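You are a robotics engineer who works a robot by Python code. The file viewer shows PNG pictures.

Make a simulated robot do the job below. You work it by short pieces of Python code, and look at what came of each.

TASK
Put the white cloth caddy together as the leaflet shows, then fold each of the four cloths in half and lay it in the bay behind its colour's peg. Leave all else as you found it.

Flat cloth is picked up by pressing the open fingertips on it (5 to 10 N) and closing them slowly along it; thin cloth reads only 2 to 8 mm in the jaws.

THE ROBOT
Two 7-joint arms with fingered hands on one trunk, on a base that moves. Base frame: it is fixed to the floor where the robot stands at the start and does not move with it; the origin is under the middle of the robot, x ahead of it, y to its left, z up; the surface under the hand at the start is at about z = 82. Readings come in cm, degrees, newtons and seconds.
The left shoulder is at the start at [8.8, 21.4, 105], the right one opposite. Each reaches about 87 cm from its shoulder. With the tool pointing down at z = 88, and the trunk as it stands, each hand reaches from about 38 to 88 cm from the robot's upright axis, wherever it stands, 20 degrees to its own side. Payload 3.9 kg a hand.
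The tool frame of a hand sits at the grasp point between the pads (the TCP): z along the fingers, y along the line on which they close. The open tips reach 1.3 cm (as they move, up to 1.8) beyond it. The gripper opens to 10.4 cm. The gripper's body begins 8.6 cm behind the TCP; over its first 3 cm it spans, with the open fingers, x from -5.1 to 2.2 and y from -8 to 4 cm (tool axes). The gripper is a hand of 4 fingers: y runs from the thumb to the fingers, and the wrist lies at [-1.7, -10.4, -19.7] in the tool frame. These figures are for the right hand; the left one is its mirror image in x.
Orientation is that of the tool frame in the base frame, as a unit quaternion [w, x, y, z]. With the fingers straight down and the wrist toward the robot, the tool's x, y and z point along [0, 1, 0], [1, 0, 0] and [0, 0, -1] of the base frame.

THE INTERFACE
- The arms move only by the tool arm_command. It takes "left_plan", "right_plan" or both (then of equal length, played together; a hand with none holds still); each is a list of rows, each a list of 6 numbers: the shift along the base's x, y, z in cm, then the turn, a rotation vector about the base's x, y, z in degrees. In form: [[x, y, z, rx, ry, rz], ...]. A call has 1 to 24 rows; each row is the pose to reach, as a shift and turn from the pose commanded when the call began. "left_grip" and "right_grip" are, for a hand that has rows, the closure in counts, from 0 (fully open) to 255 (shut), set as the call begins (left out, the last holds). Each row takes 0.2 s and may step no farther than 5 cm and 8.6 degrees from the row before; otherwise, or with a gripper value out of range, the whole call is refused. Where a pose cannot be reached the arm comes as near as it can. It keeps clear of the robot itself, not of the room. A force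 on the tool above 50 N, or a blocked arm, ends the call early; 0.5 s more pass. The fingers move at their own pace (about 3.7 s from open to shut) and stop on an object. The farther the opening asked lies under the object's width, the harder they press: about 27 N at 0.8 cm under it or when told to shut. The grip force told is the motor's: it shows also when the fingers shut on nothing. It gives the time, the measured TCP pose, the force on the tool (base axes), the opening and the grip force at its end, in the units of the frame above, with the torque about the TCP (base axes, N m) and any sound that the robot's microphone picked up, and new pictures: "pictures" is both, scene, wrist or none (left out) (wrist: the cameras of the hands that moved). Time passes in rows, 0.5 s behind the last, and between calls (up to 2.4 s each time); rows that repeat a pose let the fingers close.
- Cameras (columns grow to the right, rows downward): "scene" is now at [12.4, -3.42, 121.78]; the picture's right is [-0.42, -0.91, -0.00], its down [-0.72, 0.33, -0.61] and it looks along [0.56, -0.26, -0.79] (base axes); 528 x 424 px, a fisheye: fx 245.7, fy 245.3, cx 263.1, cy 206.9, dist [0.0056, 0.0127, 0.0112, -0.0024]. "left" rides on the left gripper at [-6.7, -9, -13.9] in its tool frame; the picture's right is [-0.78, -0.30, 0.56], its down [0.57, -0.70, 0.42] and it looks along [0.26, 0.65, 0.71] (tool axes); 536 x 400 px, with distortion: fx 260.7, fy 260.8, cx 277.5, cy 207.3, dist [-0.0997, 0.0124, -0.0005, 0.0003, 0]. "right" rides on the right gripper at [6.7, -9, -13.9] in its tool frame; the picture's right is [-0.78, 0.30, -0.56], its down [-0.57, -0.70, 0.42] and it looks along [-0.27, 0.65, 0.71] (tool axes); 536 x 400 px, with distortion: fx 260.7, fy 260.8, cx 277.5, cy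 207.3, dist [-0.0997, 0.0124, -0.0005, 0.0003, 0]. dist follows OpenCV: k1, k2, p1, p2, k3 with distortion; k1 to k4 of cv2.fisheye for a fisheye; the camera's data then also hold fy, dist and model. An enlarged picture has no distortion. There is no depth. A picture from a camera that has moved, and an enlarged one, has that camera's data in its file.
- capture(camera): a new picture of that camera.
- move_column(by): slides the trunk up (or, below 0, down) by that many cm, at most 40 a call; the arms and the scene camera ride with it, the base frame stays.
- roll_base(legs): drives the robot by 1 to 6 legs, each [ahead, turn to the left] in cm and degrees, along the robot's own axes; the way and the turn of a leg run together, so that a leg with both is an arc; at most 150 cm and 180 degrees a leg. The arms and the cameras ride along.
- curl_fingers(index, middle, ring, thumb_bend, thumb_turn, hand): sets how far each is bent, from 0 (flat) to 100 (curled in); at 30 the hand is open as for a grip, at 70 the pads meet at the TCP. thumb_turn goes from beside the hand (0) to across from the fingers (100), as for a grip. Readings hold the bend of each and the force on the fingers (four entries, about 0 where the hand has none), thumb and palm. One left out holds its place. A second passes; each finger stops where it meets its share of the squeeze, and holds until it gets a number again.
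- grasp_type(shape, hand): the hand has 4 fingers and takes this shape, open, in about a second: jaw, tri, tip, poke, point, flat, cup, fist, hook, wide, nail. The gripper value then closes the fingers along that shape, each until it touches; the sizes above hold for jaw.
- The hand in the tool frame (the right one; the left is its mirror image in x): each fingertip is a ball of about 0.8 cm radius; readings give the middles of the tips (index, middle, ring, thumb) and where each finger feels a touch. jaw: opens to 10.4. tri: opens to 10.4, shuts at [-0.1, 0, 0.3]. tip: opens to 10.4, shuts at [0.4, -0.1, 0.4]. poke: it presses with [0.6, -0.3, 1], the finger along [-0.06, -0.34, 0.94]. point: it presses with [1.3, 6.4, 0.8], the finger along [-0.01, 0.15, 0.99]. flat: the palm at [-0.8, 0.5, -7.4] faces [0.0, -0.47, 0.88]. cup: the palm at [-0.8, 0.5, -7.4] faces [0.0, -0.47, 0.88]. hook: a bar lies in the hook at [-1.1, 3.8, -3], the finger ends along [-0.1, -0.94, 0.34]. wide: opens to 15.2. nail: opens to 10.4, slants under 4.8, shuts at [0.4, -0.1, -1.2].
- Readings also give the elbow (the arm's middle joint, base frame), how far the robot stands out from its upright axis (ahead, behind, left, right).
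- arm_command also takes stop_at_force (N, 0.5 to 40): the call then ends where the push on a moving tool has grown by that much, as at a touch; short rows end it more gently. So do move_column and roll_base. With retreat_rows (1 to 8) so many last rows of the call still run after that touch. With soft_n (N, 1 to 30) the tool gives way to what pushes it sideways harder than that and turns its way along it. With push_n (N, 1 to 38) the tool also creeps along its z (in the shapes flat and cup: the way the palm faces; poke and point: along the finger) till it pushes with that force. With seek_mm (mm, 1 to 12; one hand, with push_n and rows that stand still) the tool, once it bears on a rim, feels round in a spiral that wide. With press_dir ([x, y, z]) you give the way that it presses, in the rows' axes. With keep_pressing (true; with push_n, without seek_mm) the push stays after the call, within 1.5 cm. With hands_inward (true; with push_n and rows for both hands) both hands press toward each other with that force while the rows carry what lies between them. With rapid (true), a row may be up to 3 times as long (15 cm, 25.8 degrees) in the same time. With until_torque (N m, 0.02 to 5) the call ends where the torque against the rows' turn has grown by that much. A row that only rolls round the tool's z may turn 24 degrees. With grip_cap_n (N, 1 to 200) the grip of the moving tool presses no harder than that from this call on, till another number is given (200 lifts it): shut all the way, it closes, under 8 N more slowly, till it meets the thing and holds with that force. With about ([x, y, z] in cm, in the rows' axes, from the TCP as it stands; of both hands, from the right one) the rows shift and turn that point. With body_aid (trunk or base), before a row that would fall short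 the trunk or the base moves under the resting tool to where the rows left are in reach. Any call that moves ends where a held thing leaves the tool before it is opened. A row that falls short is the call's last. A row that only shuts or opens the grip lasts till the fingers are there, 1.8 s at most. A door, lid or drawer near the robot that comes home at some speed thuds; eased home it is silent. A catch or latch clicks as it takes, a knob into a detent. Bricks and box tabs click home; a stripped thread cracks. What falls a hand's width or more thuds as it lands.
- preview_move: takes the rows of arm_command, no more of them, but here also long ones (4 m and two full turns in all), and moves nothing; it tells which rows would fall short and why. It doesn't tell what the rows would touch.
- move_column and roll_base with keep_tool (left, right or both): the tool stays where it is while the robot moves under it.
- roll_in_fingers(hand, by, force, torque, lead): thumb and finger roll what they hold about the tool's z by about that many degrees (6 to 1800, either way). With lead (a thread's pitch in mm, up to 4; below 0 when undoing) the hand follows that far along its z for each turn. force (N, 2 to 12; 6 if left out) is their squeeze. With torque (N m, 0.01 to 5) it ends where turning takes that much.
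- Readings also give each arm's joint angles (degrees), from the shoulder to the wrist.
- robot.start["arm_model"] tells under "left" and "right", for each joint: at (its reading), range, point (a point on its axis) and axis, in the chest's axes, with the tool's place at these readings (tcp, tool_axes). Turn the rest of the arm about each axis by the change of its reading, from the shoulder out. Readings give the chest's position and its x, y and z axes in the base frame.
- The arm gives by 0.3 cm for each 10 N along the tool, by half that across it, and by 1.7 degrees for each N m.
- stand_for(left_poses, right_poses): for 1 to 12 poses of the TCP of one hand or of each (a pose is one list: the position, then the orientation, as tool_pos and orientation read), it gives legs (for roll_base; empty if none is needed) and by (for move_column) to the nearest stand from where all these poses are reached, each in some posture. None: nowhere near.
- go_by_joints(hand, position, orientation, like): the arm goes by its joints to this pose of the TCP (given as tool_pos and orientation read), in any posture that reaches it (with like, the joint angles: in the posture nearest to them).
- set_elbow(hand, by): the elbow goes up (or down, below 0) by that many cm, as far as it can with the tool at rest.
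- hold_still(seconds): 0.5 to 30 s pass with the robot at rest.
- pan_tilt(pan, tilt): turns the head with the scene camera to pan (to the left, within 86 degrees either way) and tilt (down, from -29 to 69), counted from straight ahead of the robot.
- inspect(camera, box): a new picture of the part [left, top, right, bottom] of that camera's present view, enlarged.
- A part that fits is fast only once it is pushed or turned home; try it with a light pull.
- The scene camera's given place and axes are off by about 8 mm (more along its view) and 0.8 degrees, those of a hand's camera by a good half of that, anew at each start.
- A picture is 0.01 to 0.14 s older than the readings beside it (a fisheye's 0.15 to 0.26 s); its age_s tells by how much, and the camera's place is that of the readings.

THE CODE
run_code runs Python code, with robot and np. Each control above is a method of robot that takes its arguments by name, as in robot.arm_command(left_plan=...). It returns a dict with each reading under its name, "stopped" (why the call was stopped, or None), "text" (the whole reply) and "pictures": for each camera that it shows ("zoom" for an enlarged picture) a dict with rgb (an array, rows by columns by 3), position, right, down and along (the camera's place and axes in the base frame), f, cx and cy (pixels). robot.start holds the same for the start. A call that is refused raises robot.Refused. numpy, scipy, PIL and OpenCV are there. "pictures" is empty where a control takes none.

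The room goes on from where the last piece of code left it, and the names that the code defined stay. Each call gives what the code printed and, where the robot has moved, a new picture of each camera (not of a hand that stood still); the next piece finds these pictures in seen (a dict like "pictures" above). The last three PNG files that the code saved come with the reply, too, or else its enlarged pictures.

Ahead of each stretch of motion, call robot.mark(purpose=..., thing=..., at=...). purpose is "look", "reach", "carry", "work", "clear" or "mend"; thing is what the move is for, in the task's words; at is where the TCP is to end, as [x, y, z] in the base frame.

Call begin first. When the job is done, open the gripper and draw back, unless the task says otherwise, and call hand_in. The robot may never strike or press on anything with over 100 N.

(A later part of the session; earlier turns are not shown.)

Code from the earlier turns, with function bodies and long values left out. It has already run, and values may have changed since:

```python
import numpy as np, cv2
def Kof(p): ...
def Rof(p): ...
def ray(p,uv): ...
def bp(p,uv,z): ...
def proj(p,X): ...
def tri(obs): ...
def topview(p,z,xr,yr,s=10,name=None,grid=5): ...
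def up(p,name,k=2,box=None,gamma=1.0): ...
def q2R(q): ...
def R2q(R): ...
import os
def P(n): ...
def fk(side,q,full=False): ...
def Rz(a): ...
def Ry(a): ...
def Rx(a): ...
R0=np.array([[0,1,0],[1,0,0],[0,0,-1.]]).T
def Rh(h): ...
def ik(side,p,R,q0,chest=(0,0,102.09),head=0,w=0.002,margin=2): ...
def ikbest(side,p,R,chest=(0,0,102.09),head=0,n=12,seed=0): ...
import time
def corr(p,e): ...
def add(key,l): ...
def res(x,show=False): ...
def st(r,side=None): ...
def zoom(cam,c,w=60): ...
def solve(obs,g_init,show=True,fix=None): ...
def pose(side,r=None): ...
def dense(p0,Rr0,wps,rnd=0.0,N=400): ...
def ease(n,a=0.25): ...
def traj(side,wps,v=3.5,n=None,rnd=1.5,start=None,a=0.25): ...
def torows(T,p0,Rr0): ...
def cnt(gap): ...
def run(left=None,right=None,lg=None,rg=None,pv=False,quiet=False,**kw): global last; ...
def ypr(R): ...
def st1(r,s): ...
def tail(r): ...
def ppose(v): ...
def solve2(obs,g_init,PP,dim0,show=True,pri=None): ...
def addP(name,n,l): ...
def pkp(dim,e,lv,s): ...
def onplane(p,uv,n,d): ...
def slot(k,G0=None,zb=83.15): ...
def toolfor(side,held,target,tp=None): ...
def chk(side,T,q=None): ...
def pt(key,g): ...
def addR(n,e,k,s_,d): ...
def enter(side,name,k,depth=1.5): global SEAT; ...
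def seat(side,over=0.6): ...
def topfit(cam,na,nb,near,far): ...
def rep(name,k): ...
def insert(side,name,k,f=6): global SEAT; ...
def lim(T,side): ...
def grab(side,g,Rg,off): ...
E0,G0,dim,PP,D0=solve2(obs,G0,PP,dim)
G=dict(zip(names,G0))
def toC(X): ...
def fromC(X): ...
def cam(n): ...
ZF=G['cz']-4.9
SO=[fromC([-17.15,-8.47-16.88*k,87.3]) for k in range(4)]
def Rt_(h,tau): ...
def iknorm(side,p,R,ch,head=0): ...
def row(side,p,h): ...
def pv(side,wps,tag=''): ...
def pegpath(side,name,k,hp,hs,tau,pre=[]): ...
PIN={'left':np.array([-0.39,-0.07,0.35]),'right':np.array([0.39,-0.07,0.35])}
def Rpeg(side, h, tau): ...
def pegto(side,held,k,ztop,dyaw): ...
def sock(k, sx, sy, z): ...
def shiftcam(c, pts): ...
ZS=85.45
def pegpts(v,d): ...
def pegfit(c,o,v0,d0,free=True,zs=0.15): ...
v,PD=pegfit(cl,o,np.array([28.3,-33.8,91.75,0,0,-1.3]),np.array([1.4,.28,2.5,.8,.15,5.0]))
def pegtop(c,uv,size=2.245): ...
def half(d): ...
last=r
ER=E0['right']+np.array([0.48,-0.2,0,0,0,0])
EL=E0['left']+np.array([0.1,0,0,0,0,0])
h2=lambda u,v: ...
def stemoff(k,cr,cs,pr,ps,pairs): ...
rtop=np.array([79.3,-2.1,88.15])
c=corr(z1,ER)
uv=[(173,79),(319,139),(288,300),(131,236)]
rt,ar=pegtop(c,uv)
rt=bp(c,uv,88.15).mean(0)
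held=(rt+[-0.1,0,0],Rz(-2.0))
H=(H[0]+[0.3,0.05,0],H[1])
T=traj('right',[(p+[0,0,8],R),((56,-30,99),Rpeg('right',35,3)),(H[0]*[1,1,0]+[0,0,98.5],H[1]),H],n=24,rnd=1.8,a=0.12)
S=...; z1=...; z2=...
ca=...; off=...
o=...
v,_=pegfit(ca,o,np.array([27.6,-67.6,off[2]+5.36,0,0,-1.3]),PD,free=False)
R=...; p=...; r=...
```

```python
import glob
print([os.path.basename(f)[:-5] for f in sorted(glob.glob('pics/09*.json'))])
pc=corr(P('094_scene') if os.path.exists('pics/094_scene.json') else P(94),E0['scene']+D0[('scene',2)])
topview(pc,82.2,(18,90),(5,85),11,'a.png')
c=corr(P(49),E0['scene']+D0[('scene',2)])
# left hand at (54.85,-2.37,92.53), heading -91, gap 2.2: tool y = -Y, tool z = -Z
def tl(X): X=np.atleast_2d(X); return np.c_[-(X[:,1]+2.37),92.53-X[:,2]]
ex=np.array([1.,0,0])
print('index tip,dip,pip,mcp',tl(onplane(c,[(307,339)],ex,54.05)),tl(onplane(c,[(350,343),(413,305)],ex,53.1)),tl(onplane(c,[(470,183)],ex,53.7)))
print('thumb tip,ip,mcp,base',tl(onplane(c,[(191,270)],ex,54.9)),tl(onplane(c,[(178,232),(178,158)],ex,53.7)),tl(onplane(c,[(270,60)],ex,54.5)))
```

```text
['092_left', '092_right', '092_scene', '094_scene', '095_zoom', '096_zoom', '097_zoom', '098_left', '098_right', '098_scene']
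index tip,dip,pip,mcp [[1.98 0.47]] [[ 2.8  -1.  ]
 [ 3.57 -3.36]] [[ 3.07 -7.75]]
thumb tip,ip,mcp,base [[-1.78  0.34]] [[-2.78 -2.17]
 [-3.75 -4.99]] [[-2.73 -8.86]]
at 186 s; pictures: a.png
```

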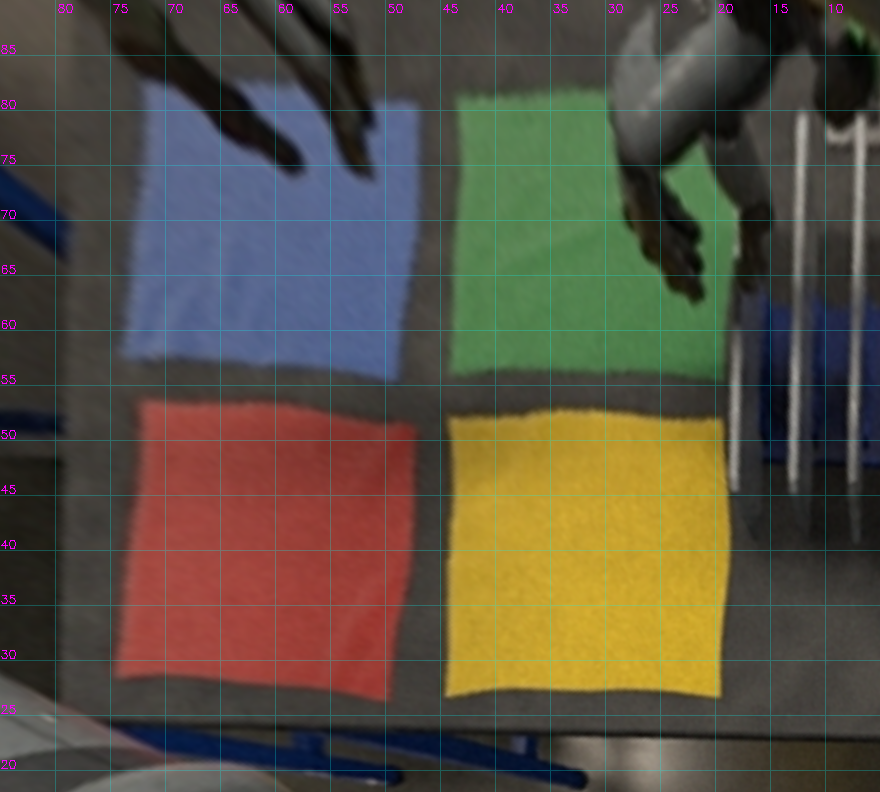

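```python
SEP=9.3
def pair(c,h,z,sep=None):
    sep=sep or SEP; n=Rz(h)@np.array([0,1.,0]); c=np.array([c[0],c[1],z])
    return (c+sep*n,Rh(h)),(c-sep*n,Rh(h))
def marg(r_,lat,phi,dz,z):
    Lp,Rp=pair((r_,lat),phi,z); ch=np.array([0,0,102.2+dz]); o=[]
    for s_,(p,R) in (('left',Lp),('right',Rp)):
        a=iknorm(s_,p,R,ch); o.append(-1 if a is None else a[0])
    return o
t=time.time()
for dz in (12,3):
  for phi in (0,-25,-45,-60):
    print('dz',dz,'phi',phi)
    for lat in (15,0,-15):
        print('  lat',lat,[ '%d/%d'%tuple(np.minimum(marg(r_,lat,phi,dz,83.5),marg(r_,lat,phi,dz,105))) for r_ in (45,53,61,69,76)])
    if time.time()-t>100: break
print(time.time()-t)
```

```text
dz 12 phi 0
  lat 15 ['0/13', '11/27', '28/32', '37/36', '42/29']
  lat 0 ['0/0', '12/12', '29/29', '36/36', '41/41']
  lat -15 ['13/0', '27/11', '32/28', '36/37', '29/43']
dz 12 phi -25
  lat 15 ['7/16', '23/20', '39/23', '42/27', '32/27']
  lat 0 ['6/-1', '23/8', '40/24', '45/26', '32/31']
  lat -15 ['19/-1', '35/6', '44/18', '41/31', '-1/33']
dz 12 phi -45
  lat 15 ['18/4', '35/17', '40/21', '40/23', '-1/-1']
  lat 0 ['16/-1', '34/11', '44/17', '48/21', '-1/25']
  lat -15 ['28/-1', '45/6', '47/15', '-1/24', '-1/23']
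dz 12 phi -60
  lat 15 ['25/-1', '37/6', '37/19', '-1/18', '-1/-1']
  lat 0 ['24/-1', '41/5', '43/18', '-1/21', '-1/21']
  lat -15 ['36/-1', '50/1', '39/18', '-1/19', '-1/20']
dz 3 phi 0
  lat 15 ['0/14', '13/27', '29/30', '34/33', '37/22']
  lat 0 ['0/0', '15/15', '31/31', '35/35', '36/36']
  lat -15 ['14/0', '27/13', '30/29', '33/35', '22/37']
dz 3 phi -25
  lat 15 ['8/15', '24/22', '36/24', '38/25', '-1/29']
  lat 0 ['8/-1', '24/8', '37/24', '39/27', '-1/28']
  lat -15 ['21/0', '35/4', '40/20', '46/29', '-1/29']
dz 3 phi -45
  lat 15 ['17/8', '34/18', '34/19', '34/19', '-1/-1']
  lat 0 ['17/-1', '34/10', '40/20', '39/21', '-1/22']
  lat -15 ['28/-1', '41/1', '47/16', '-1/22', '-1/22']
dz 3 phi -60
  lat 15 ['24/2', '33/10', '32/15', '-1/12', '-1/-1']
  lat 0 ['24/-1', '39/8', '36/17', '-1/18', '-1/18']
  lat -15 ['36/-1', '45/0', '43/15', '-1/18', '-1/20']
69.86197900772095
at 186 s; pictures: none, as the robot has not moved
```

```python
def base():
    return np.array(last['robot x, y, heading'],float)
def arc(b,leg):
    d,a=leg; th=np.radians(b[2]); A=np.radians(a)
    ch_=d if abs(A)<1e-6 else d*np.sin(A/2)/(A/2)
    return np.array([b[0]+ch_*np.cos(th+A/2),b[1]+ch_*np.sin(th+A/2),b[2]+a])
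def torobot(b,X): return Rz(-b[2])@(np.array([X[0]-b[0],X[1]-b[1],0]))
def toworld(b,X): return np.array([b[0],b[1],0])+Rz(b[2])@np.array([X[0],X[1],0])
CL={'yellow':((39.7,31.7),0.0),'red':((40.2,61.0),-4.7),'green':((68.7,31.5),-1.0),'blue':((69.2,60.5),-4.5)}
b0=base(); LEG=[-9,34]; b1=arc(b0,LEG); cr_=torobot(b1,CL['yellow'][0]); print(b1,cr_)
Lp,Rp=pair(toworld(b0,cr_),-34,100)
p,R=pose('right')
TR=[(p,R)]*2+traj('right',[(p+[0,0,10],R),((46,-38,101),Rh(20)),Rp],n=22,rnd=2,a=0.2)
TL=[pose('left')]*8+traj('left',[Lp],n=12)
print(lim(TL,'left'),lim(TR,'right'))
r=run(left=TL,right=TR,pv=True)
if 'every row is in reach' in r['text']:
    robot.mark(purpose='clear',thing='red peg',at=[float(v) for v in Rp[0]])
    r=run(left=TL,right=TR,rg=cnt(5.0),grip_cap_n=200)
    S=robot.capture(camera='scene')['pictures']['scene']
    zoom('scene',proj(S,SO[3]+[0,8,0])[0],70)
```

```text
[-8.04 -2.5  34.  ] [58.71  1.66  0.  ]
(np.float64(2.1457312644475617), np.float64(1.064160935382503)) (np.float64(3.9690663247420312), np.float64(6.4944904745896155))
every row is in reach
left fingertips at the last pose, as now bent (base frame): [[66.5, 6.8, 99.6], [64.8, 10.5, 104.6], [65.5, 12.3, 105.4], [61.6, 11.3, 99.8]]
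right fingertips at the last pose, as now bent (base frame): [[55.6, -6.1, 99.5], [53.2, -6.7, 105.6], [51.9, -8.1, 106.3], [52.1, -4.5, 99.6]]
left [64.42  9.42 99.97] hd,rx,ry [-33.95  -0.1   -0.05] F [0.3, -0.1, -0.3] T [0.0, 0.03, -0.01] gap 5.02 gf 0.1 ff [0.0, 0.0, 0.2, 0.0, 0.1, 0.0] j [62, 54, -48, 103, 68, -69, 25] elb [ 31.  40. 111.]
right [53.94 -5.86 99.85] hd,rx,ry [-33.79  -0.36   0.2 ] F [-0.3, -0.2, -0.1] T [0.03, -0.05, 0.03] gap 4.95 gf 0.1 ff [0.0, 0.1, 0.1, 0.0, 0.1, 0.0] j [81, 49, -71, 121, 59, -108, 117] elb [ 35. -35. 117.]
t 193.1 stopped None chest [0.02, 0.05, 114.42] base [0.44, 0.09, -0.0] {"left joints allow a turn about the tool's z of": [100.0, -20.0], "right joints allow a turn about the tool's z of": [50.0, -260.0]} []
at 193 s; pictures: scene, right, left, 311_zoom.png
```

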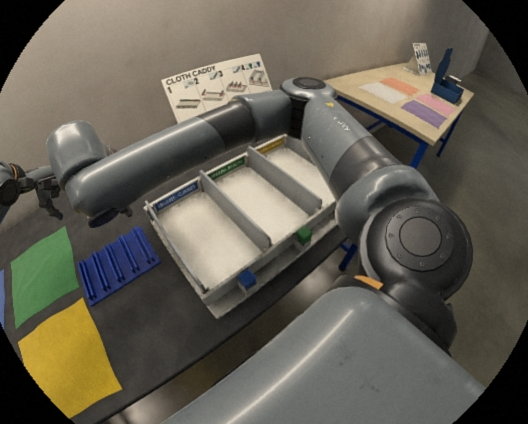

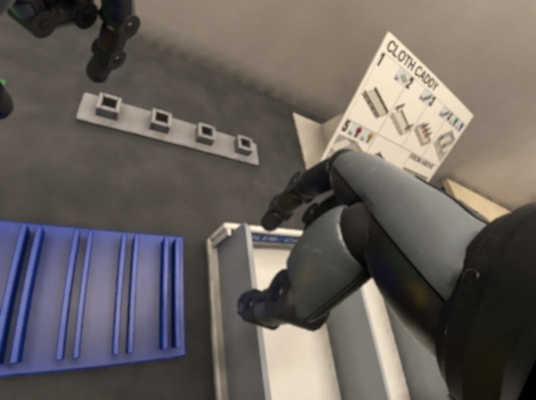

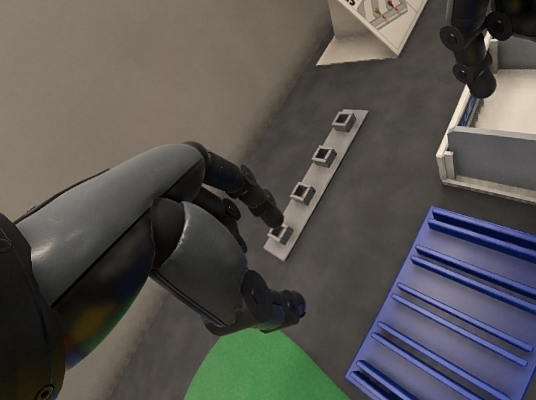

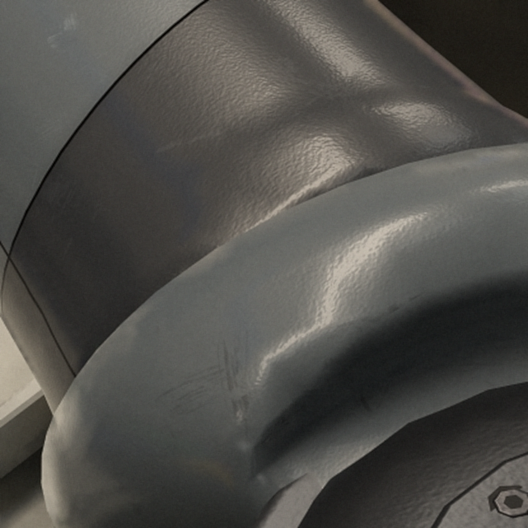

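```python
robot.mark(purpose='reach',thing='yellow cloth',at=[39.7,41.0,83.4])
last=robot.grasp_type(shape='jaw',hand='left'); last=robot.grasp_type(shape='jaw',hand='right')
r=robot.roll_base(legs=[LEG]); last=r; tail(r)
r=robot.pan_tilt(pan=0,tilt=52); last=r; st1(r,'left'); st1(r,'right')
S=r['pictures']['scene']; Sc=corr(S,E0['scene'])
topview(Sc,82.2,(18,90),(-30,85),8,'a.png')
```

```text
t 197.4 stopped None chest [-8.61, -2.51, 114.42] base [-8.69, -2.43, 33.7] {} []
left [39.63 41.21 99.99] hd,rx,ry [-0.08 -0.08 -0.08] F [0.3, -0.4, 0.1] T [0.05, 0.05, 0.02] gap 10.39 gf 0.1 ff [0.1, 0.0, 0.0, 0.0, 0.0, 0.1] j [62, 54, -48, 103, 68, -69, 24] elb [ -5.  48. 111.]
right [39.5  22.68 99.89] hd,rx,ry [ 0.16 -0.24 -0.08] F [0.1, -0.2, -0.1] T [0.03, 0.0, 0.02] gap 9.64 gf 0.1 ff [0.0, 0.1, 0.1, 0.0, 0.0, 0.0] j [81, 49, -71, 121, 59, -108, 116] elb [ 40. -12. 117.]
at 199 s; pictures: scene, right, left, a.png
```

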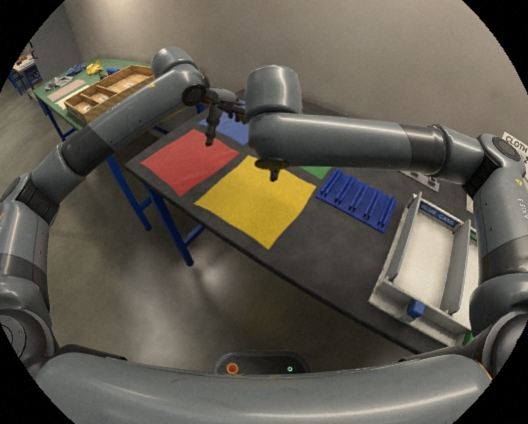

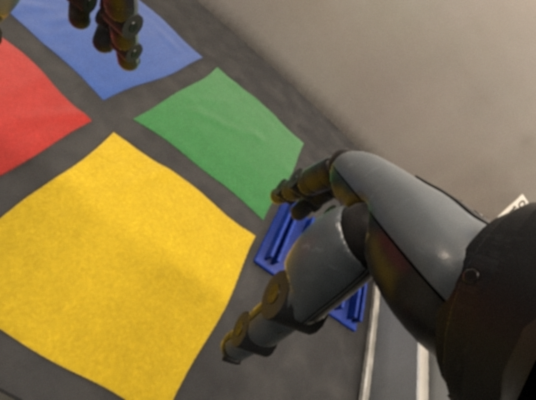

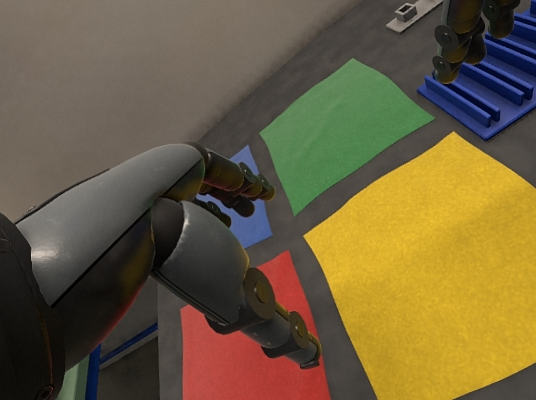

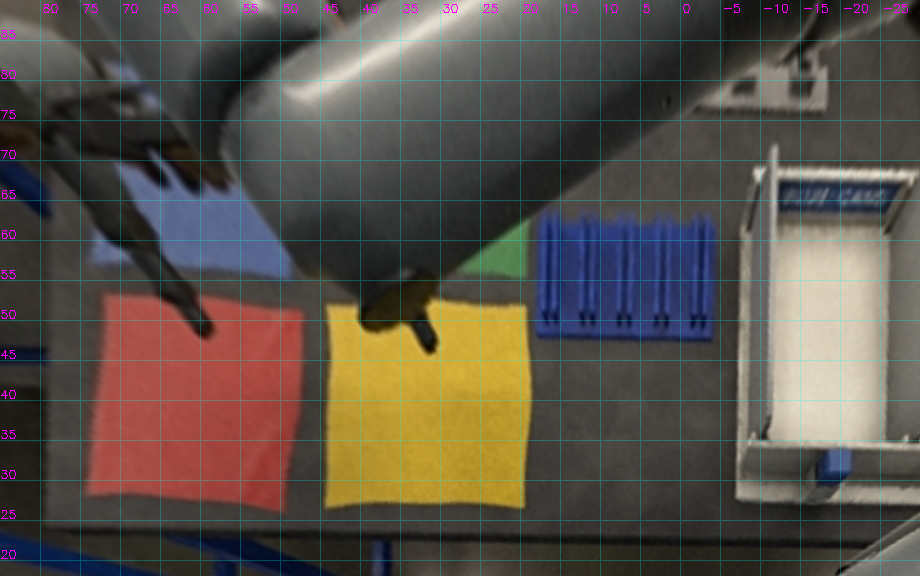

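```python
ZT=82.25
Lc=corr(seen['left'],EL); Rc=corr(seen['right'],ER)
print('left',bp(Lc,[(304,235),(453,131)],ZT)); print('right',bp(Rc,[(114,132),(255,236)],ZT))
print('tri',tri([(Lc,(304,235)),(Rc,(114,132))]),tri([(Lc,(453,131)),(Rc,(255,236))]))
def hue(im):
    h=cv2.cvtColor(np.ascontiguousarray(im),cv2.COLOR_RGB2HSV).astype(int); return h[...,0],h[...,1],h[...,2]
def mask(im,col):
    H,S_,V=hue(im)
    return {'yellow':(H>17)&(H<32)&(S_>130)&(V>70),'red':((H<9)|(H>172))&(S_>110)&(V>60),'green':(H>45)&(H<80)&(S_>70)&(V>45),'blue':(H>100)&(H<125)&(S_>55)&(V>60)}[col].astype(np.uint8)
def clothfit(c,col,ctr,z=ZT,half=16):
    xr=(ctr[0]-half,ctr[0]+half); yr=(ctr[1]-half,ctr[1]+half); s_=10
    im=topview(c,z,xr,yr,s_,grid=0); m=mask(im,col); m=cv2.morphologyEx(m,cv2.MORPH_OPEN,np.ones((3,3),np.uint8))
    cn=max(cv2.findContours(m,cv2.RETR_EXTERNAL,cv2.CHAIN_APPROX_NONE)[0],key=cv2.contourArea)[:,0,:].astype(float)
    Pw=np.c_[xr[1]-cn[:,1]/s_,yr[1]-cn[:,0]/s_]
    cs=np.array([Pw[np.argmax(Pw@d)] for d in ([1,1],[1,-1],[-1,-1],[-1,1])])
    e=cs[0]-cs[1]+cs[3]-cs[2]; f=cs[0]-cs[3]+cs[1]-cs[2]
    yaw=(np.degrees(np.arctan2(f[1],f[0]))+np.degrees(np.arctan2(e[1],e[0]))-90)/2
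    print(col,'corners',cs.round(1).tolist(),'centre',cs.mean(0),'yaw %.1f'%yaw,'size',np.linalg.norm(e)/2,np.linalg.norm(f)/2); return cs.mean(0),yaw
clothfit(Sc,'yellow',(39.5,31.8)); clothfit(pc,'yellow',(39.5,31.8)); clothfit(Sc,'red',(40,61)); clothfit(pc,'red',(40,61))
```

```text
left [[51.63 43.88 82.25]
 [51.62 19.38 82.25]]
right [[52.91 43.36 82.25]
 [52.51 18.72 82.25]]
tri (array([55.04, 45.12, 78.2 ]), [0.58, 0.58]) (array([53.97, 17.91, 79.44]), [0.39, 0.39])
yellow corners [[52.1, 43.4], [52.0, 19.8], [26.4, 19.8], [27.2, 44.6]] centre [39.42 31.9 ] yaw -1.2 size 24.204183522688794 25.25712770684743
yellow corners [[52.2, 43.9], [51.6, 19.2], [26.7, 19.7], [27.3, 44.7]] centre [39.45 31.87] yaw -1.4 size 24.85724240538359 24.9084824909106
red corners [[52.6, 71.9], [50.9, 47.3], [26.4, 49.3], [28.8, 73.9]] centre [39.68 60.6 ] yaw -4.7 size 24.685268886524213 24.232674223040263
red corners [[53.3, 71.8], [51.2, 47.3], [26.4, 49.7], [29.1, 74.4]] centre [40.  60.8] yaw -5.7 size 24.71679590885518 24.627220712049507
at 199 s; pictures: none, as the robot has not moved
```

```python
TL=traj('left',[((39.35,41.0,85.0),Rh(-0.6))],n=10); TR=traj('right',[((39.8,21.9,85.0),Rh(-0.6))],n=10)
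r=run(left=TL,right=TR,pv=True)
if 'every row is in reach' in r['text']:
    r=run(left=TL,right=TR,lg=cnt(5.0),rg=cnt(5.0)); print(r['left_fingertips'],r['right_fingertips'])
    S=robot.capture(camera='scene')['pictures']['scene']
    z1=zoom('scene',proj(S,[39.4,31.8,83])[0],150)
```

```text
every row is in reach
left fingertips at the last pose, as now bent (base frame): [[45.3, 39.6, 84.7], [45.3, 41.9, 84.6], [45.4, 44.3, 84.9], [33.4, 41.0, 84.9]]
right fingertips at the last pose, as now bent (base frame): [[45.7, 23.0, 84.7], [45.7, 20.7, 84.6], [45.6, 18.3, 85.0], [33.8, 21.9, 84.9]]
left [39.36 40.97 84.99] hd,rx,ry [-0.65 -0.16  0.  ] F [0.5, -0.3, 0.0] T [0.03, 0.07, 0.01] gap 4.98 gf 0.0 ff [0.1, 0.1, 0.0, 0.1, 0.0, 0.1] j [50, 49, -56, 99, 54, -55, 24] elb [ -6.  46. 104.]
right [39.75 21.92 85.04] hd,rx,ry [-0.32 -0.16  0.  ] F [-0.1, -0.2, -0.1] T [0.04, -0.01, 0.03] gap 4.98 gf 0.0 ff [0.0, 0.0, 0.0, 0.0, 0.0, 0.0] j [72, 46, -87, 117, 43, -95, 124] elb [ 40. -13. 112.]
t 203.8 stopped None chest [-8.56, -2.55, 114.39] base [-8.69, -2.43, 33.7] {"left joints allow a turn about the tool's z of": [90.0, -20.0], "right joints allow a turn about the tool's z of": [60.0, -90.0]} []
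[[-0.99, 3.18, 0.37], [1.04, 3.29, 0.37], [3.23, 3.34, 0.11], [-0.08, -3.36, 0.26]] [[1.03, 3.29, 0.43], [-1.06, 3.36, 0.41], [-3.13, 3.27, 0.04], [-0.01, -3.27, 0.28]]
at 204 s; pictures: scene, right, left, 321_zoom.png
```

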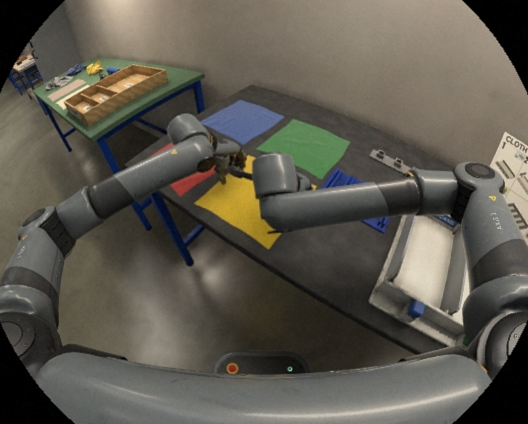

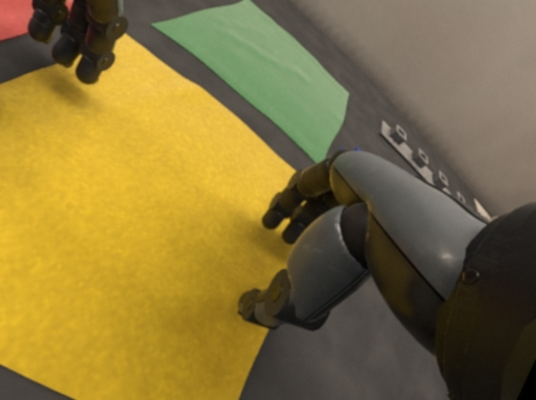

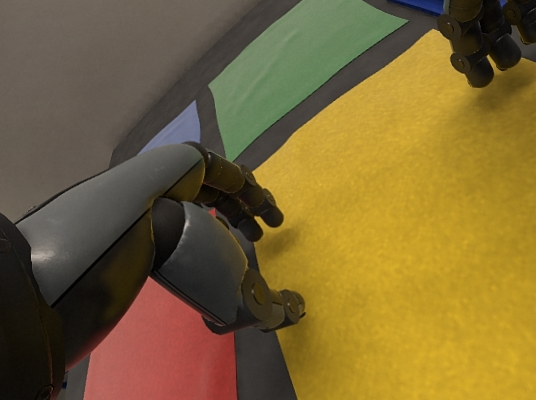

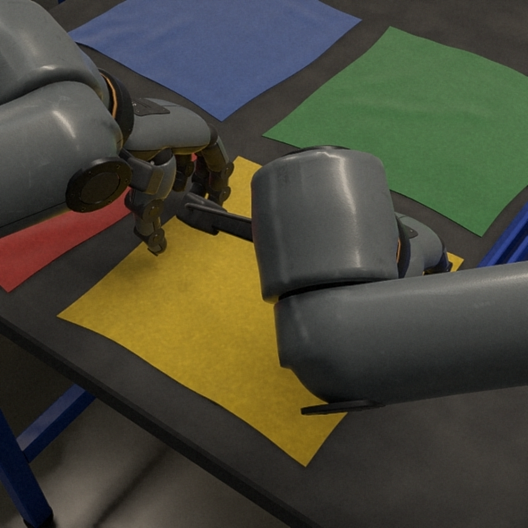

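```python
robot.mark(purpose='work',thing='yellow cloth',at=[39.4,41.0,83.4])
def press(dz=1.1,n=7,f=7):
    T={}
    for s_ in ('left','right'):
        p,R=pose(s_); T[s_]=[(p-[0,0,dz*0.5],R)]+[(p-[0,0,dz],R)]*n
    return run(**T,push_n=f)
r=press()
print(r['left_fingertips'],r['right_fingertips'])
for s_,E_ in (('left',EL),('right',ER)):
    c=corr(robot.capture(camera=s_)['pictures'][s_],E_); p,R=pose(s_)
    topview(c,p[2]-1.15,(22,58),(14,50),16,'a.png' if s_=='left' else 'b.png',grid=2)
```

```text
left [39.4  40.85 83.22] hd,rx,ry [-0.65  0.08 -0.41] F [0.1, -0.3, 6.4] T [0.06, 0.03, 0.03] gap 5.02 gf 0.1 ff [0.1, 0.0, 0.0, 0.0, 0.0, 0.0] j [49, 48, -56, 98, 52, -53, 24] elb [ -6.  46. 104.]
right [39.83 21.89 83.53] hd,rx,ry [-0.32 -0.   -0.49] F [1.2, 0.3, 7.5] T [0.0, -0.03, 0.03] gap 4.98 gf 0.1 ff [0.1, 0.0, 0.0, 0.0, 0.0, 0.0] j [71, 45, -89, 116, 41, -94, 125] elb [ 40. -12. 111.]
t 205.7 stopped None chest [-8.67, -2.64, 114.38] base [-8.69, -2.43, 33.7] {'left_mean force': [0.39, 0.1, 5.49], 'right_mean force': [0.91, -0.06, 7.08], "left joints allow a turn about the tool's z of": [90.0, -20.0], "right joints allow a turn about the tool's z of": [60.0, -90.0]} []
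[[-0.99, 3.18, 0.37], [1.04, 3.29, 0.37], [3.23, 3.34, 0.11], [-0.08, -3.36, 0.26]] [[1.03, 3.29, 0.43], [-1.06, 3.36, 0.41], [-3.13, 3.27, 0.04], [-0.01, -3.27, 0.28]]
at 206 s; pictures: scene, right, left, a.png, b.png
```

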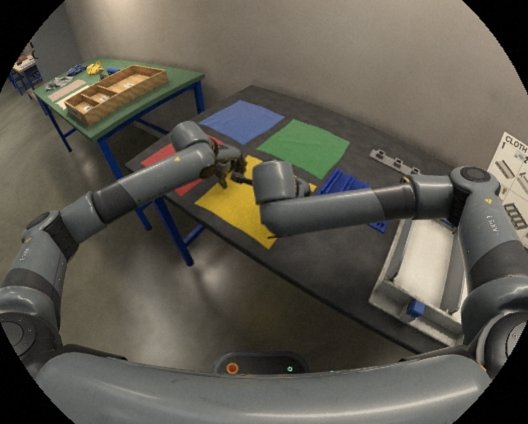

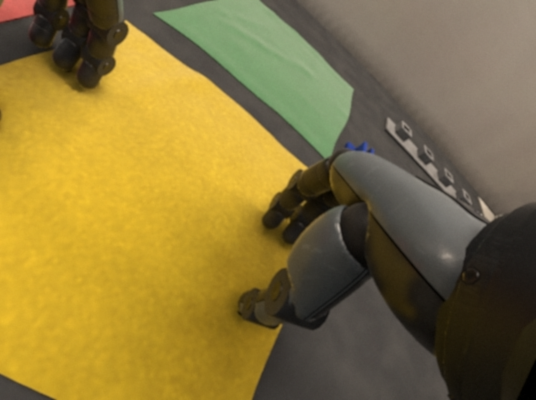

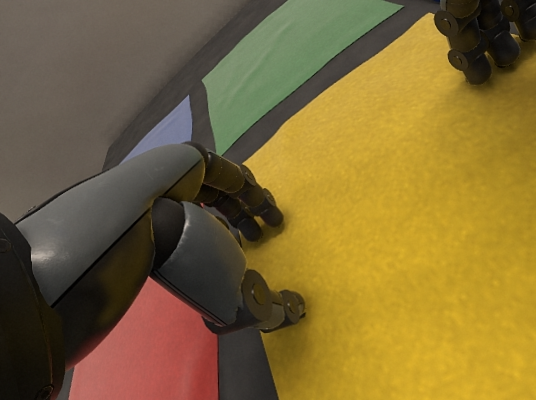

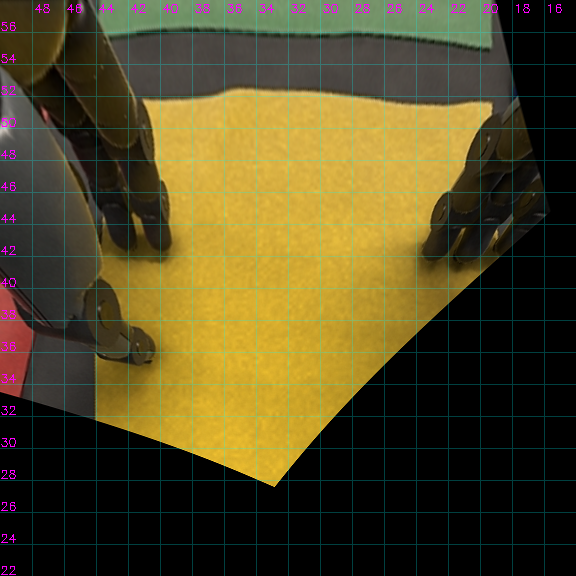

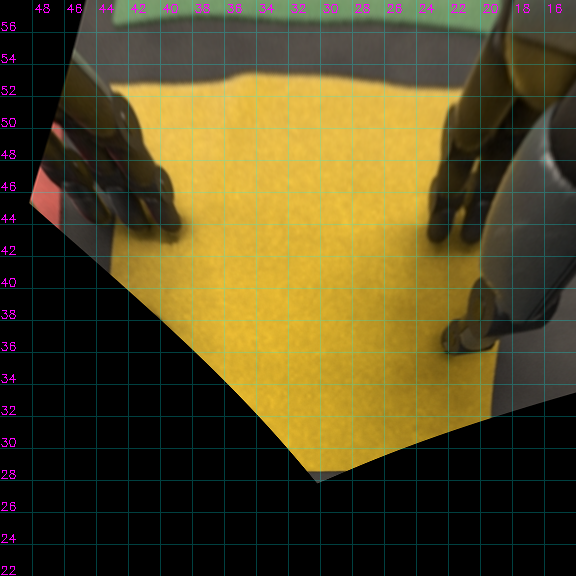

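```python
r=run(left=[pose('left')]*12,right=[pose('right')]*12,lg=255,rg=255,push_n=7)
print(r['left_fingertips'],r['right_fingertips'])
zoom('left',(330,215),200); zoom('right',(200,215),200); zoom('scene',proj(S,[39.4,31.8,83])[0],130)
```

```text
left [39.52 40.64 83.22] hd,rx,ry [-0.81 -0.17 -0.49] F [2.7, -2.8, 7.3] T [-0.02, 0.04, 0.02] gap 0.46 gf 27.1 ff [0.1, 0.0, 0.0, 0.0, 0.0, 0.1] j [49, 48, -56, 98, 52, -53, 24] elb [ -6.  46. 103.]
right [39.73 21.97 83.48] hd,rx,ry [-0.32  0.16 -0.32] F [-0.4, 1.7, 6.3] T [0.05, -0.04, 0.03] gap 0.73 gf 26.4 ff [0.0, 0.0, 0.0, 0.1, 0.0, 0.1] j [71, 45, -88, 116, 41, -94, 125] elb [ 39. -12. 111.]
t 210.6 stopped None chest [-8.67, -2.67, 114.39] base [-8.69, -2.43, 33.7] {'left_mean force': [2.07, -2.34, 7.49], 'right_mean force': [-0.61, 1.67, 7.2], "left joints allow a turn about the tool's z of": [90.0, -20.0], "right joints allow a turn about the tool's z of": [60.0, -90.0]} []
[[-0.78, 1.14, 0.36], [1.14, 1.29, 0.15], [3.01, 0.88, 0.09], [-0.08, 0.46, -0.16]] [[0.74, 0.75, 0.26], [-1.07, 1.5, 0.25], [-2.92, 0.73, 0.11], [-0.15, 0.52, -0.23]]
at 211 s; pictures: scene, right, left, 328_zoom.png, 329_zoom.png, 330_zoom.png
```

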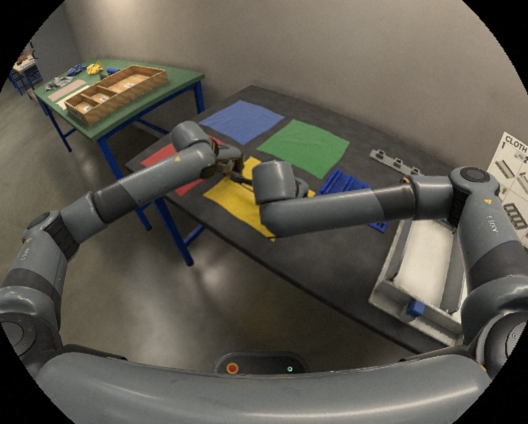

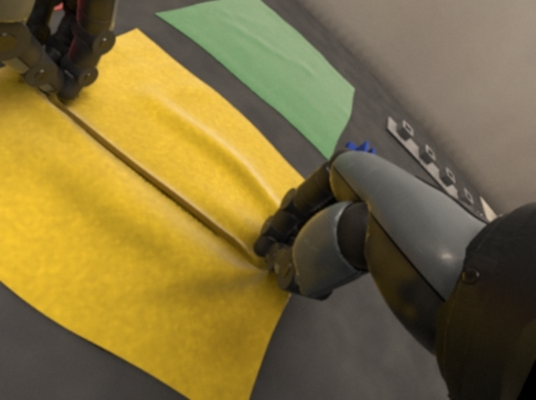

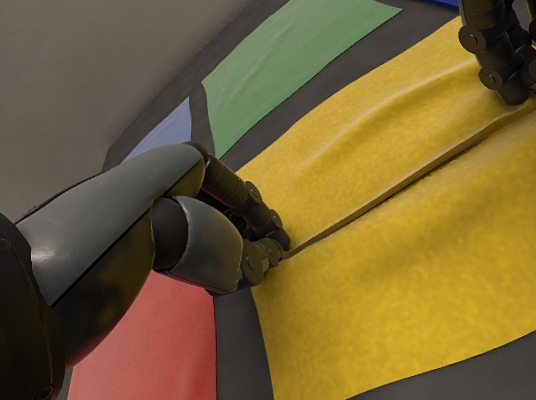

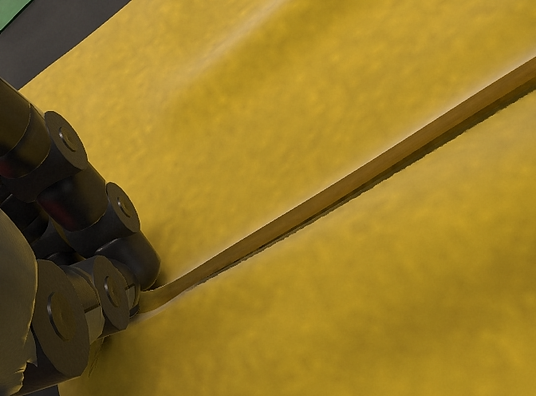

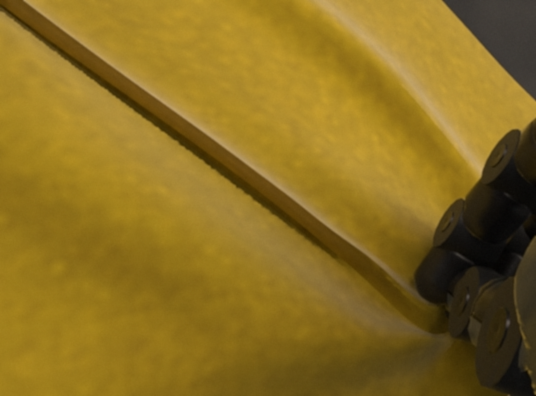

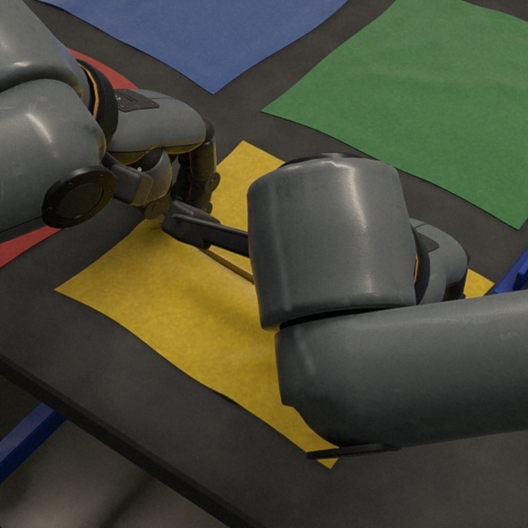

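```python
c=corr(seen['left'],EL); topview(c,82.1,(22,58),(14,50),16,'a.png',grid=2)
robot.mark(purpose='work',thing='yellow cloth',at=[39.5,40.9,101])
pl,Rl=pose('left'); pr,Rr=pose('right')
TL=traj('left',[((39.5,40.85,101),Rh(-0.6))],n=14); TR=traj('right',[((39.8,21.85,101.3),Rh(-0.6))],n=14)
r=run(left=TL,right=TR)
print(r['left_fingertips'],r['right_fingertips'])
S=robot.capture(camera='scene')['pictures']['scene']
z1=zoom('scene',proj(S,[39.4,31.8,93])[0],130); up(z1,'b.png',1.5)
```

```text
left [ 39.3   41.1  100.48] hd,rx,ry [-0.65  0.    0.65] F [0.0, -2.0, -0.2] T [0.06, 0.0, 0.03] gap 0.4 gf 26.7 ff [0.1, 0.0, 0.1, 0.0, 0.0, 0.0] j [62, 54, -47, 103, 68, -70, 24] elb [ -5.  48. 111.]
right [ 39.81  21.77 100.82] hd,rx,ry [-0.81 -0.24  0.41] F [0.0, 1.2, 0.0] T [0.05, -0.01, 0.01] gap 0.69 gf 27.0 ff [0.1, 0.1, 0.0, 0.1, 0.0, 0.0] j [90, 54, -78, 123, 66, -102, 120] elb [ 40. -13. 121.]
t 213.9 stopped None chest [-8.58, -2.54, 114.41] base [-8.69, -2.43, 33.7] {"left joints allow a turn about the tool's z of": [100.0, -20.0], "right joints allow a turn about the tool's z of": [60.0, -270.0]} []
[[-0.77, 1.0, 0.33], [1.03, 1.22, 0.19], [2.96, 0.76, 0.02], [0.08, 0.62, -0.22]] [[0.73, 0.63, 0.27], [-1.07, 1.5, 0.25], [-2.92, 0.73, 0.11], [-0.15, 0.52, -0.23]]
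at 214 s; pictures: scene, right, left, a.png, b.png
```

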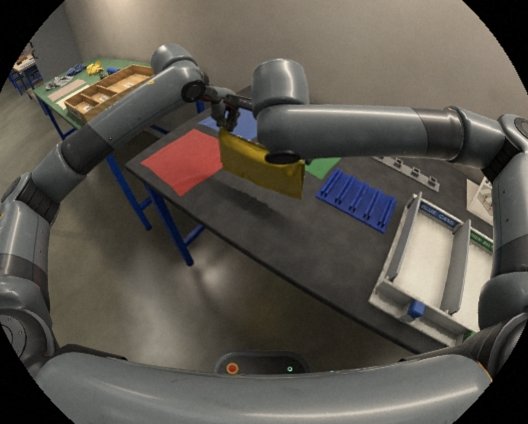

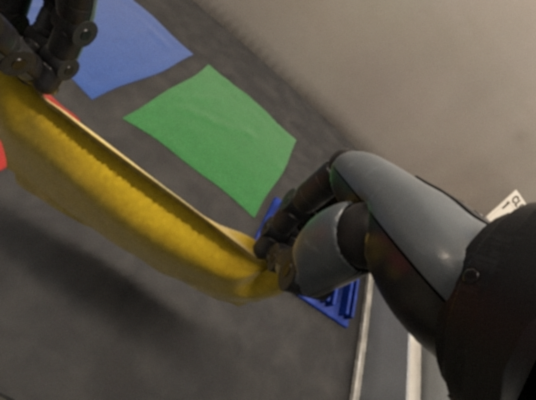

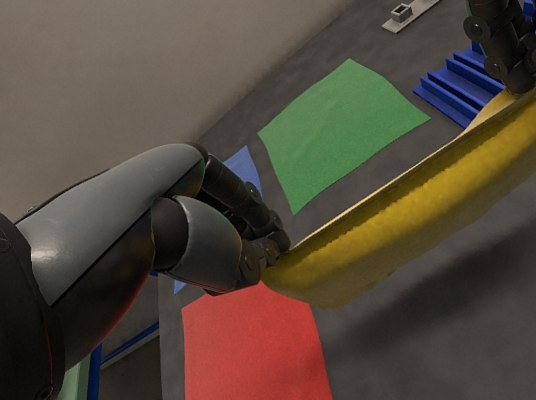

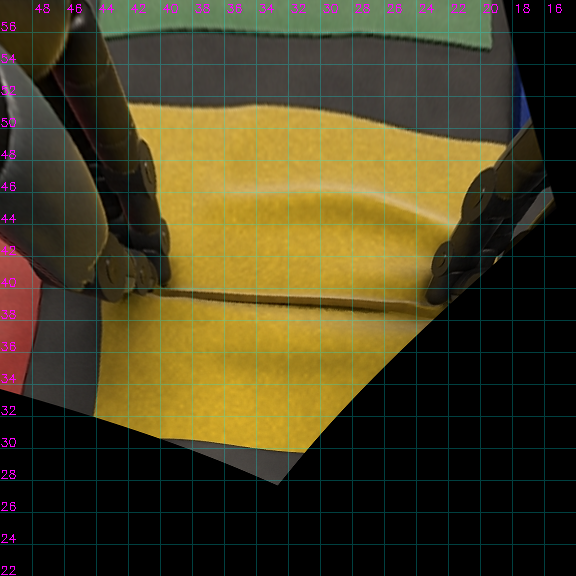

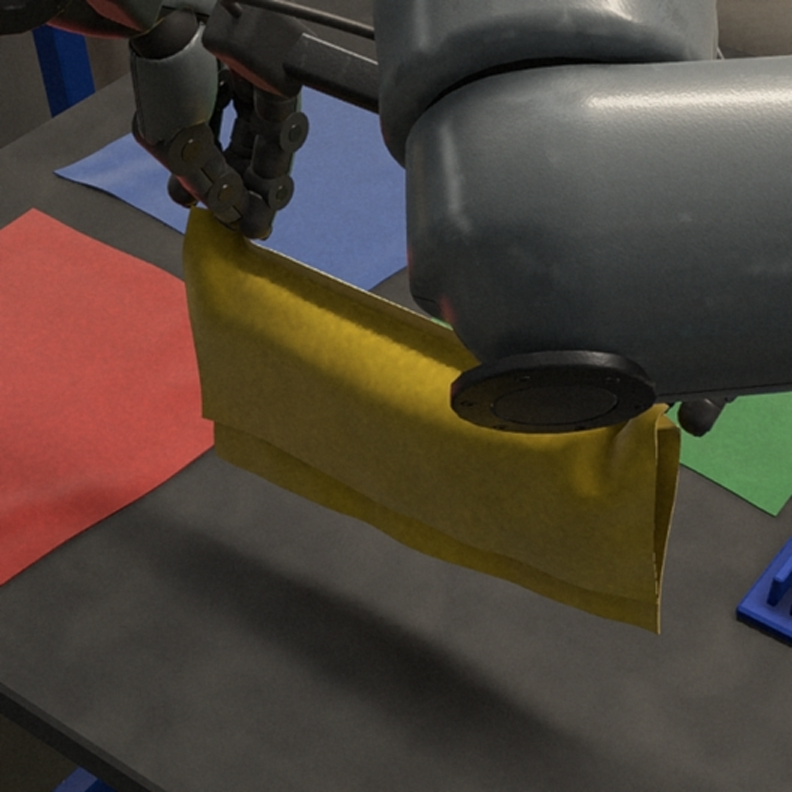

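```python
c=corr(z1,E0['scene']); k=1/1.5
f=lambda l:[(u*k,v*k) for u,v in l]
for xx in (39.0,40.0):
    print(xx,'near layer corners',onplane(c,f([(203,417),(657,604)]),ex,xx),'far',onplane(c,f([(215,457),(659,633)]),ex,xx),'top',onplane(c,f([(192,207),(665,405),(680,430),(330,277)]),ex,xx))
zoom('scene',proj(S,[39.4,20,95])[0],55); zoom('scene',proj(S,[39.4,43,95])[0],55); zoom('left',(330,260),160)
```

```text
39.0 near layer corners [[39.   43.73 88.31]
 [39.   18.47 90.69]] far [[39.   43.34 85.83]
 [39.   18.11 89.02]] top [[ 39.    42.29 100.66]
 [ 39.    19.7  100.94]
 [ 39.    18.94 100.12]
 [ 39.    35.03 100.15]]
40.0 near layer corners [[40.   44.78 87.06]
 [40.   18.83 89.5 ]] far [[40.   44.39 84.51]
 [40.   18.47 87.79]] top [[ 40.    43.3   99.74]
 [ 40.    20.09 100.04]
 [ 40.    19.32  99.19]
 [ 40.    35.84  99.22]]
at 215 s; pictures: 336_zoom.png, 337_zoom.png, 338_zoom.png
```

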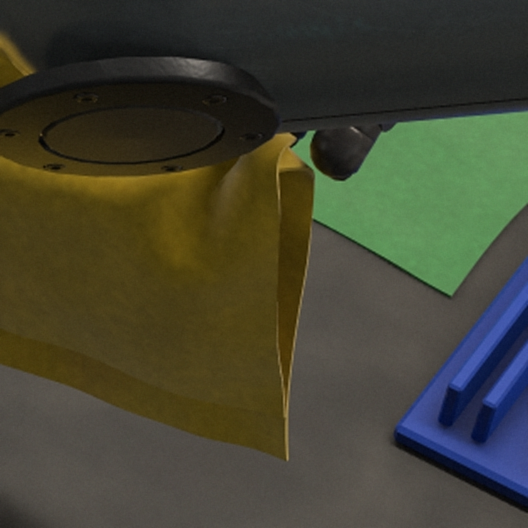

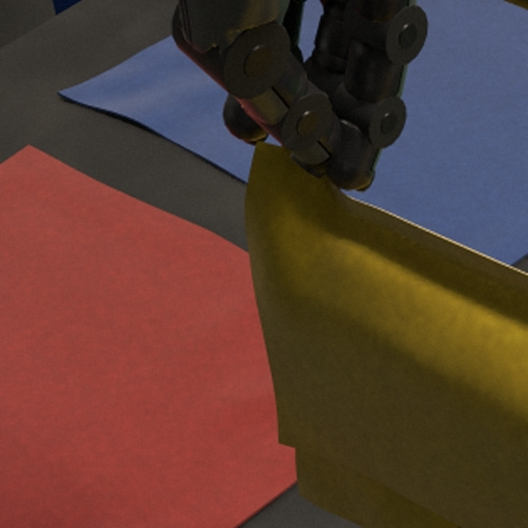

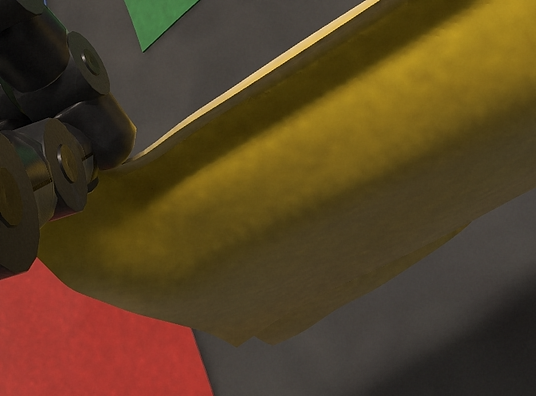

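```python
BAY=[fromC([0,-G['cp']*(k+0.5),0]) for k in range(4)]; print(np.array(BAY))
def grip_state():
    (pl,Rl),(pr,Rr)=pose('left'),pose('right')
    m=(pl+pr)/2; d=pl-pr; h=np.degrees(np.arctan2(d[1],d[0]))-90
    return m,h
def both(m,h,tilt=0,rel=None):
    # poses of both hands for a fold line centred at m with heading h, fingers tilted forward by tilt
    rel=rel or REL; Rf=Rz(h)@Ry(-tilt)
    return [(np.array(m,float)+Rf@o,Rf@Rr) for o,Rr in rel]
def setrel(h):
    global REL
    (pl,Rl),(pr,Rr)=pose('left'),pose('right'); m=(pl+pr)/2
    REL=[(Rz(-h)@(pl-m),R0),(Rz(-h)@(pr-m),R0)]; print(REL[0][0],REL[1][0]); return m
def traj2(wps,**kw):
    B=[both(*w) for w in wps]
    return traj('left',[b[0] for b in B],**kw),traj('right',[b[1] for b in B],**kw)
m0=setrel(-0.6)
b0=base(); LEG=[8.6,-87]; b1=arc(b0,LEG); print(b1)
def pre(b0,b1,X,h):  # pose now that becomes X,h after the drive
    w=toworld(b0,torobot(b1,X)); w[2]=X[2]; return w,h-b1[2]+b0[2]
k=2; yc=BAY[k]; hb=G['cpsi']-90
seq=[(yc+[0,6.5,107.3],hb,0),(yc+[0,6.8,97.3],hb,0),(yc+[0,0,91],hb,10),(yc+[0,-4.3,85.8],hb,18)]
W_=[pre(b0,b1,X,h)+(t_,) for X,h,t_ in seq]
Bp=[both(*w) for w in W_]
r=robot.preview_move(left_plan=torows([b[0] for b in Bp],*pose('left')),right_plan=torows([b[1] for b in Bp],*pose('right'))); print(r['text'])
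print(W_[0])
for s_,i in (('left',0),('right',1)):
    q=np.array(last[s_+'_joint angles'])
    for b in Bp:
        q,e=ik(s_,*b[i],q,chest=np.array(last['chest position']),head=b0[2]); print(s_,np.round(q),round(e,2))
```

```text
[[ 45.86 -17.3    0.  ]
 [ 45.49 -34.18   0.  ]
 [ 45.12 -51.05   0.  ]
 [ 44.74 -67.93   0.  ]]
[-0.36  9.66 -0.17] [ 0.36 -9.66  0.17]
[ -1.01  -3.76 -53.3 ]
every row is in reach
left fingertips at the last pose, as now bent (base frame): [[46.8, 49.7, 85.5], [47.0, 51.6, 85.7], [46.7, 53.5, 85.7], [46.3, 50.7, 86.0]]
right fingertips at the last pose, as now bent (base frame): [[45.6, 31.9, 86.0], [46.3, 30.0, 86.4], [45.4, 28.2, 86.2], [45.2, 31.0, 86.5]]
(array([ 34.46,  41.49, 107.3 ]), np.float64(-4.257839046909538), 0)
left [ 63.  62. -37.  95.  83. -75.   4.] 0.0
left [ 52.  62. -40.  98.  77. -65.   3.] 0.0
left [ 50.  51. -43.  88.  69. -49.   0.] 0.0
left [ 48.  43. -45.  78.  68. -36.  -6.] 0.0
right [ 101.   32.  -74.  101.   74. -110.  123.] 0.0
right [  94.   30.  -82.  104.   67. -104.  129.] 0.0
right [ 91.  29. -94.  98.  54. -98. 129.] 0.0
right [  88.   25. -103.   91.   45.  -94.  131.] 0.0
at 215 s; pictures: scene
```

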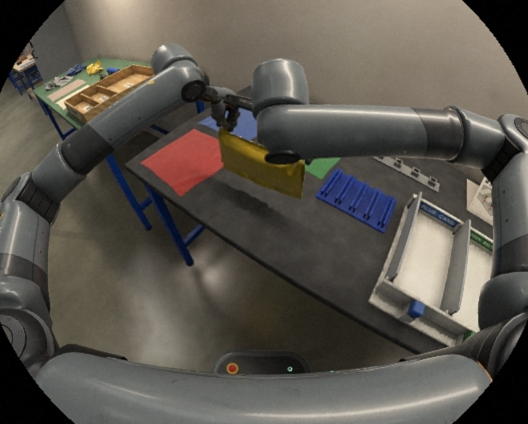

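```python
robot.mark(purpose='carry',thing='yellow cloth',at=[54.8,-55.5,85.8])
TL,TR=traj2([W_[0]],n=8)
r=run(left=TL,right=TR)
r=robot.roll_base(legs=[LEG]); last=r; st1(r,'left'); st1(r,'right'); tail(r); print(grip_state())
S=r['pictures']['scene']
```

```text
left [ 34.82  51.15 107.16] hd,rx,ry [-3.89  0.    0.  ] F [0.4, -2.0, -0.2] T [0.05, 0.07, 0.03] gap 0.4 gf 27.2 ff [0.0, 0.1, 0.0, 0.0, 0.0, 0.1] j [64, 63, -38, 95, 84, -75, 4] elb [ -8.  49. 114.]
right [ 34.14  31.85 107.44] hd,rx,ry [-4.13  0.08 -0.08] F [0.0, 1.2, -0.1] T [0.04, -0.01, 0.01] gap 0.69 gf 26.9 ff [0.2, 0.0, 0.1, 0.1, 0.0, 0.0] j [112, 35, -86, 102, 84, -100, 125] elb [ 34.  -3. 129.]
t 216.9 stopped None chest [-8.58, -2.53, 114.37] base [-8.69, -2.43, 33.7] {"left joints allow a turn about the tool's z of": [70.0, -20.0], "right joints allow a turn about the tool's z of": [60.0, -200.0]} []
left [ 55.3  -44.04 107.13] hd,rx,ry [-90.8   -0.23  -0.11] F [-1.2, -0.4, 0.1] T [0.06, -0.08, 0.04] gap 0.4 gf 27.4 ff [0.1, 0.1, 0.0, 0.0, 0.0, 0.1] j [64, 63, -38, 95, 84, -75, 4] elb [ 51.  -1. 114.]
right [ 36.01 -44.43 107.47] hd,rx,ry [-91.26  -0.12  -0.23] F [0.1, 0.0, 0.0] T [0.01, -0.06, 0.03] gap 0.66 gf 27.3 ff [0.0, 0.0, 0.1, 0.1, 0.0, 0.0] j [112, 35, -86, 102, 84, -101, 125] elb [  1. -46. 129.]
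t 221.3 stopped None chest [-0.9, -3.88, 114.37] base [-0.63, -3.79, -52.9] {} []
(array([ 45.66, -44.23, 107.3 ]), np.float64(-88.84176722897476))
at 221 s; pictures: scene, right, left
```

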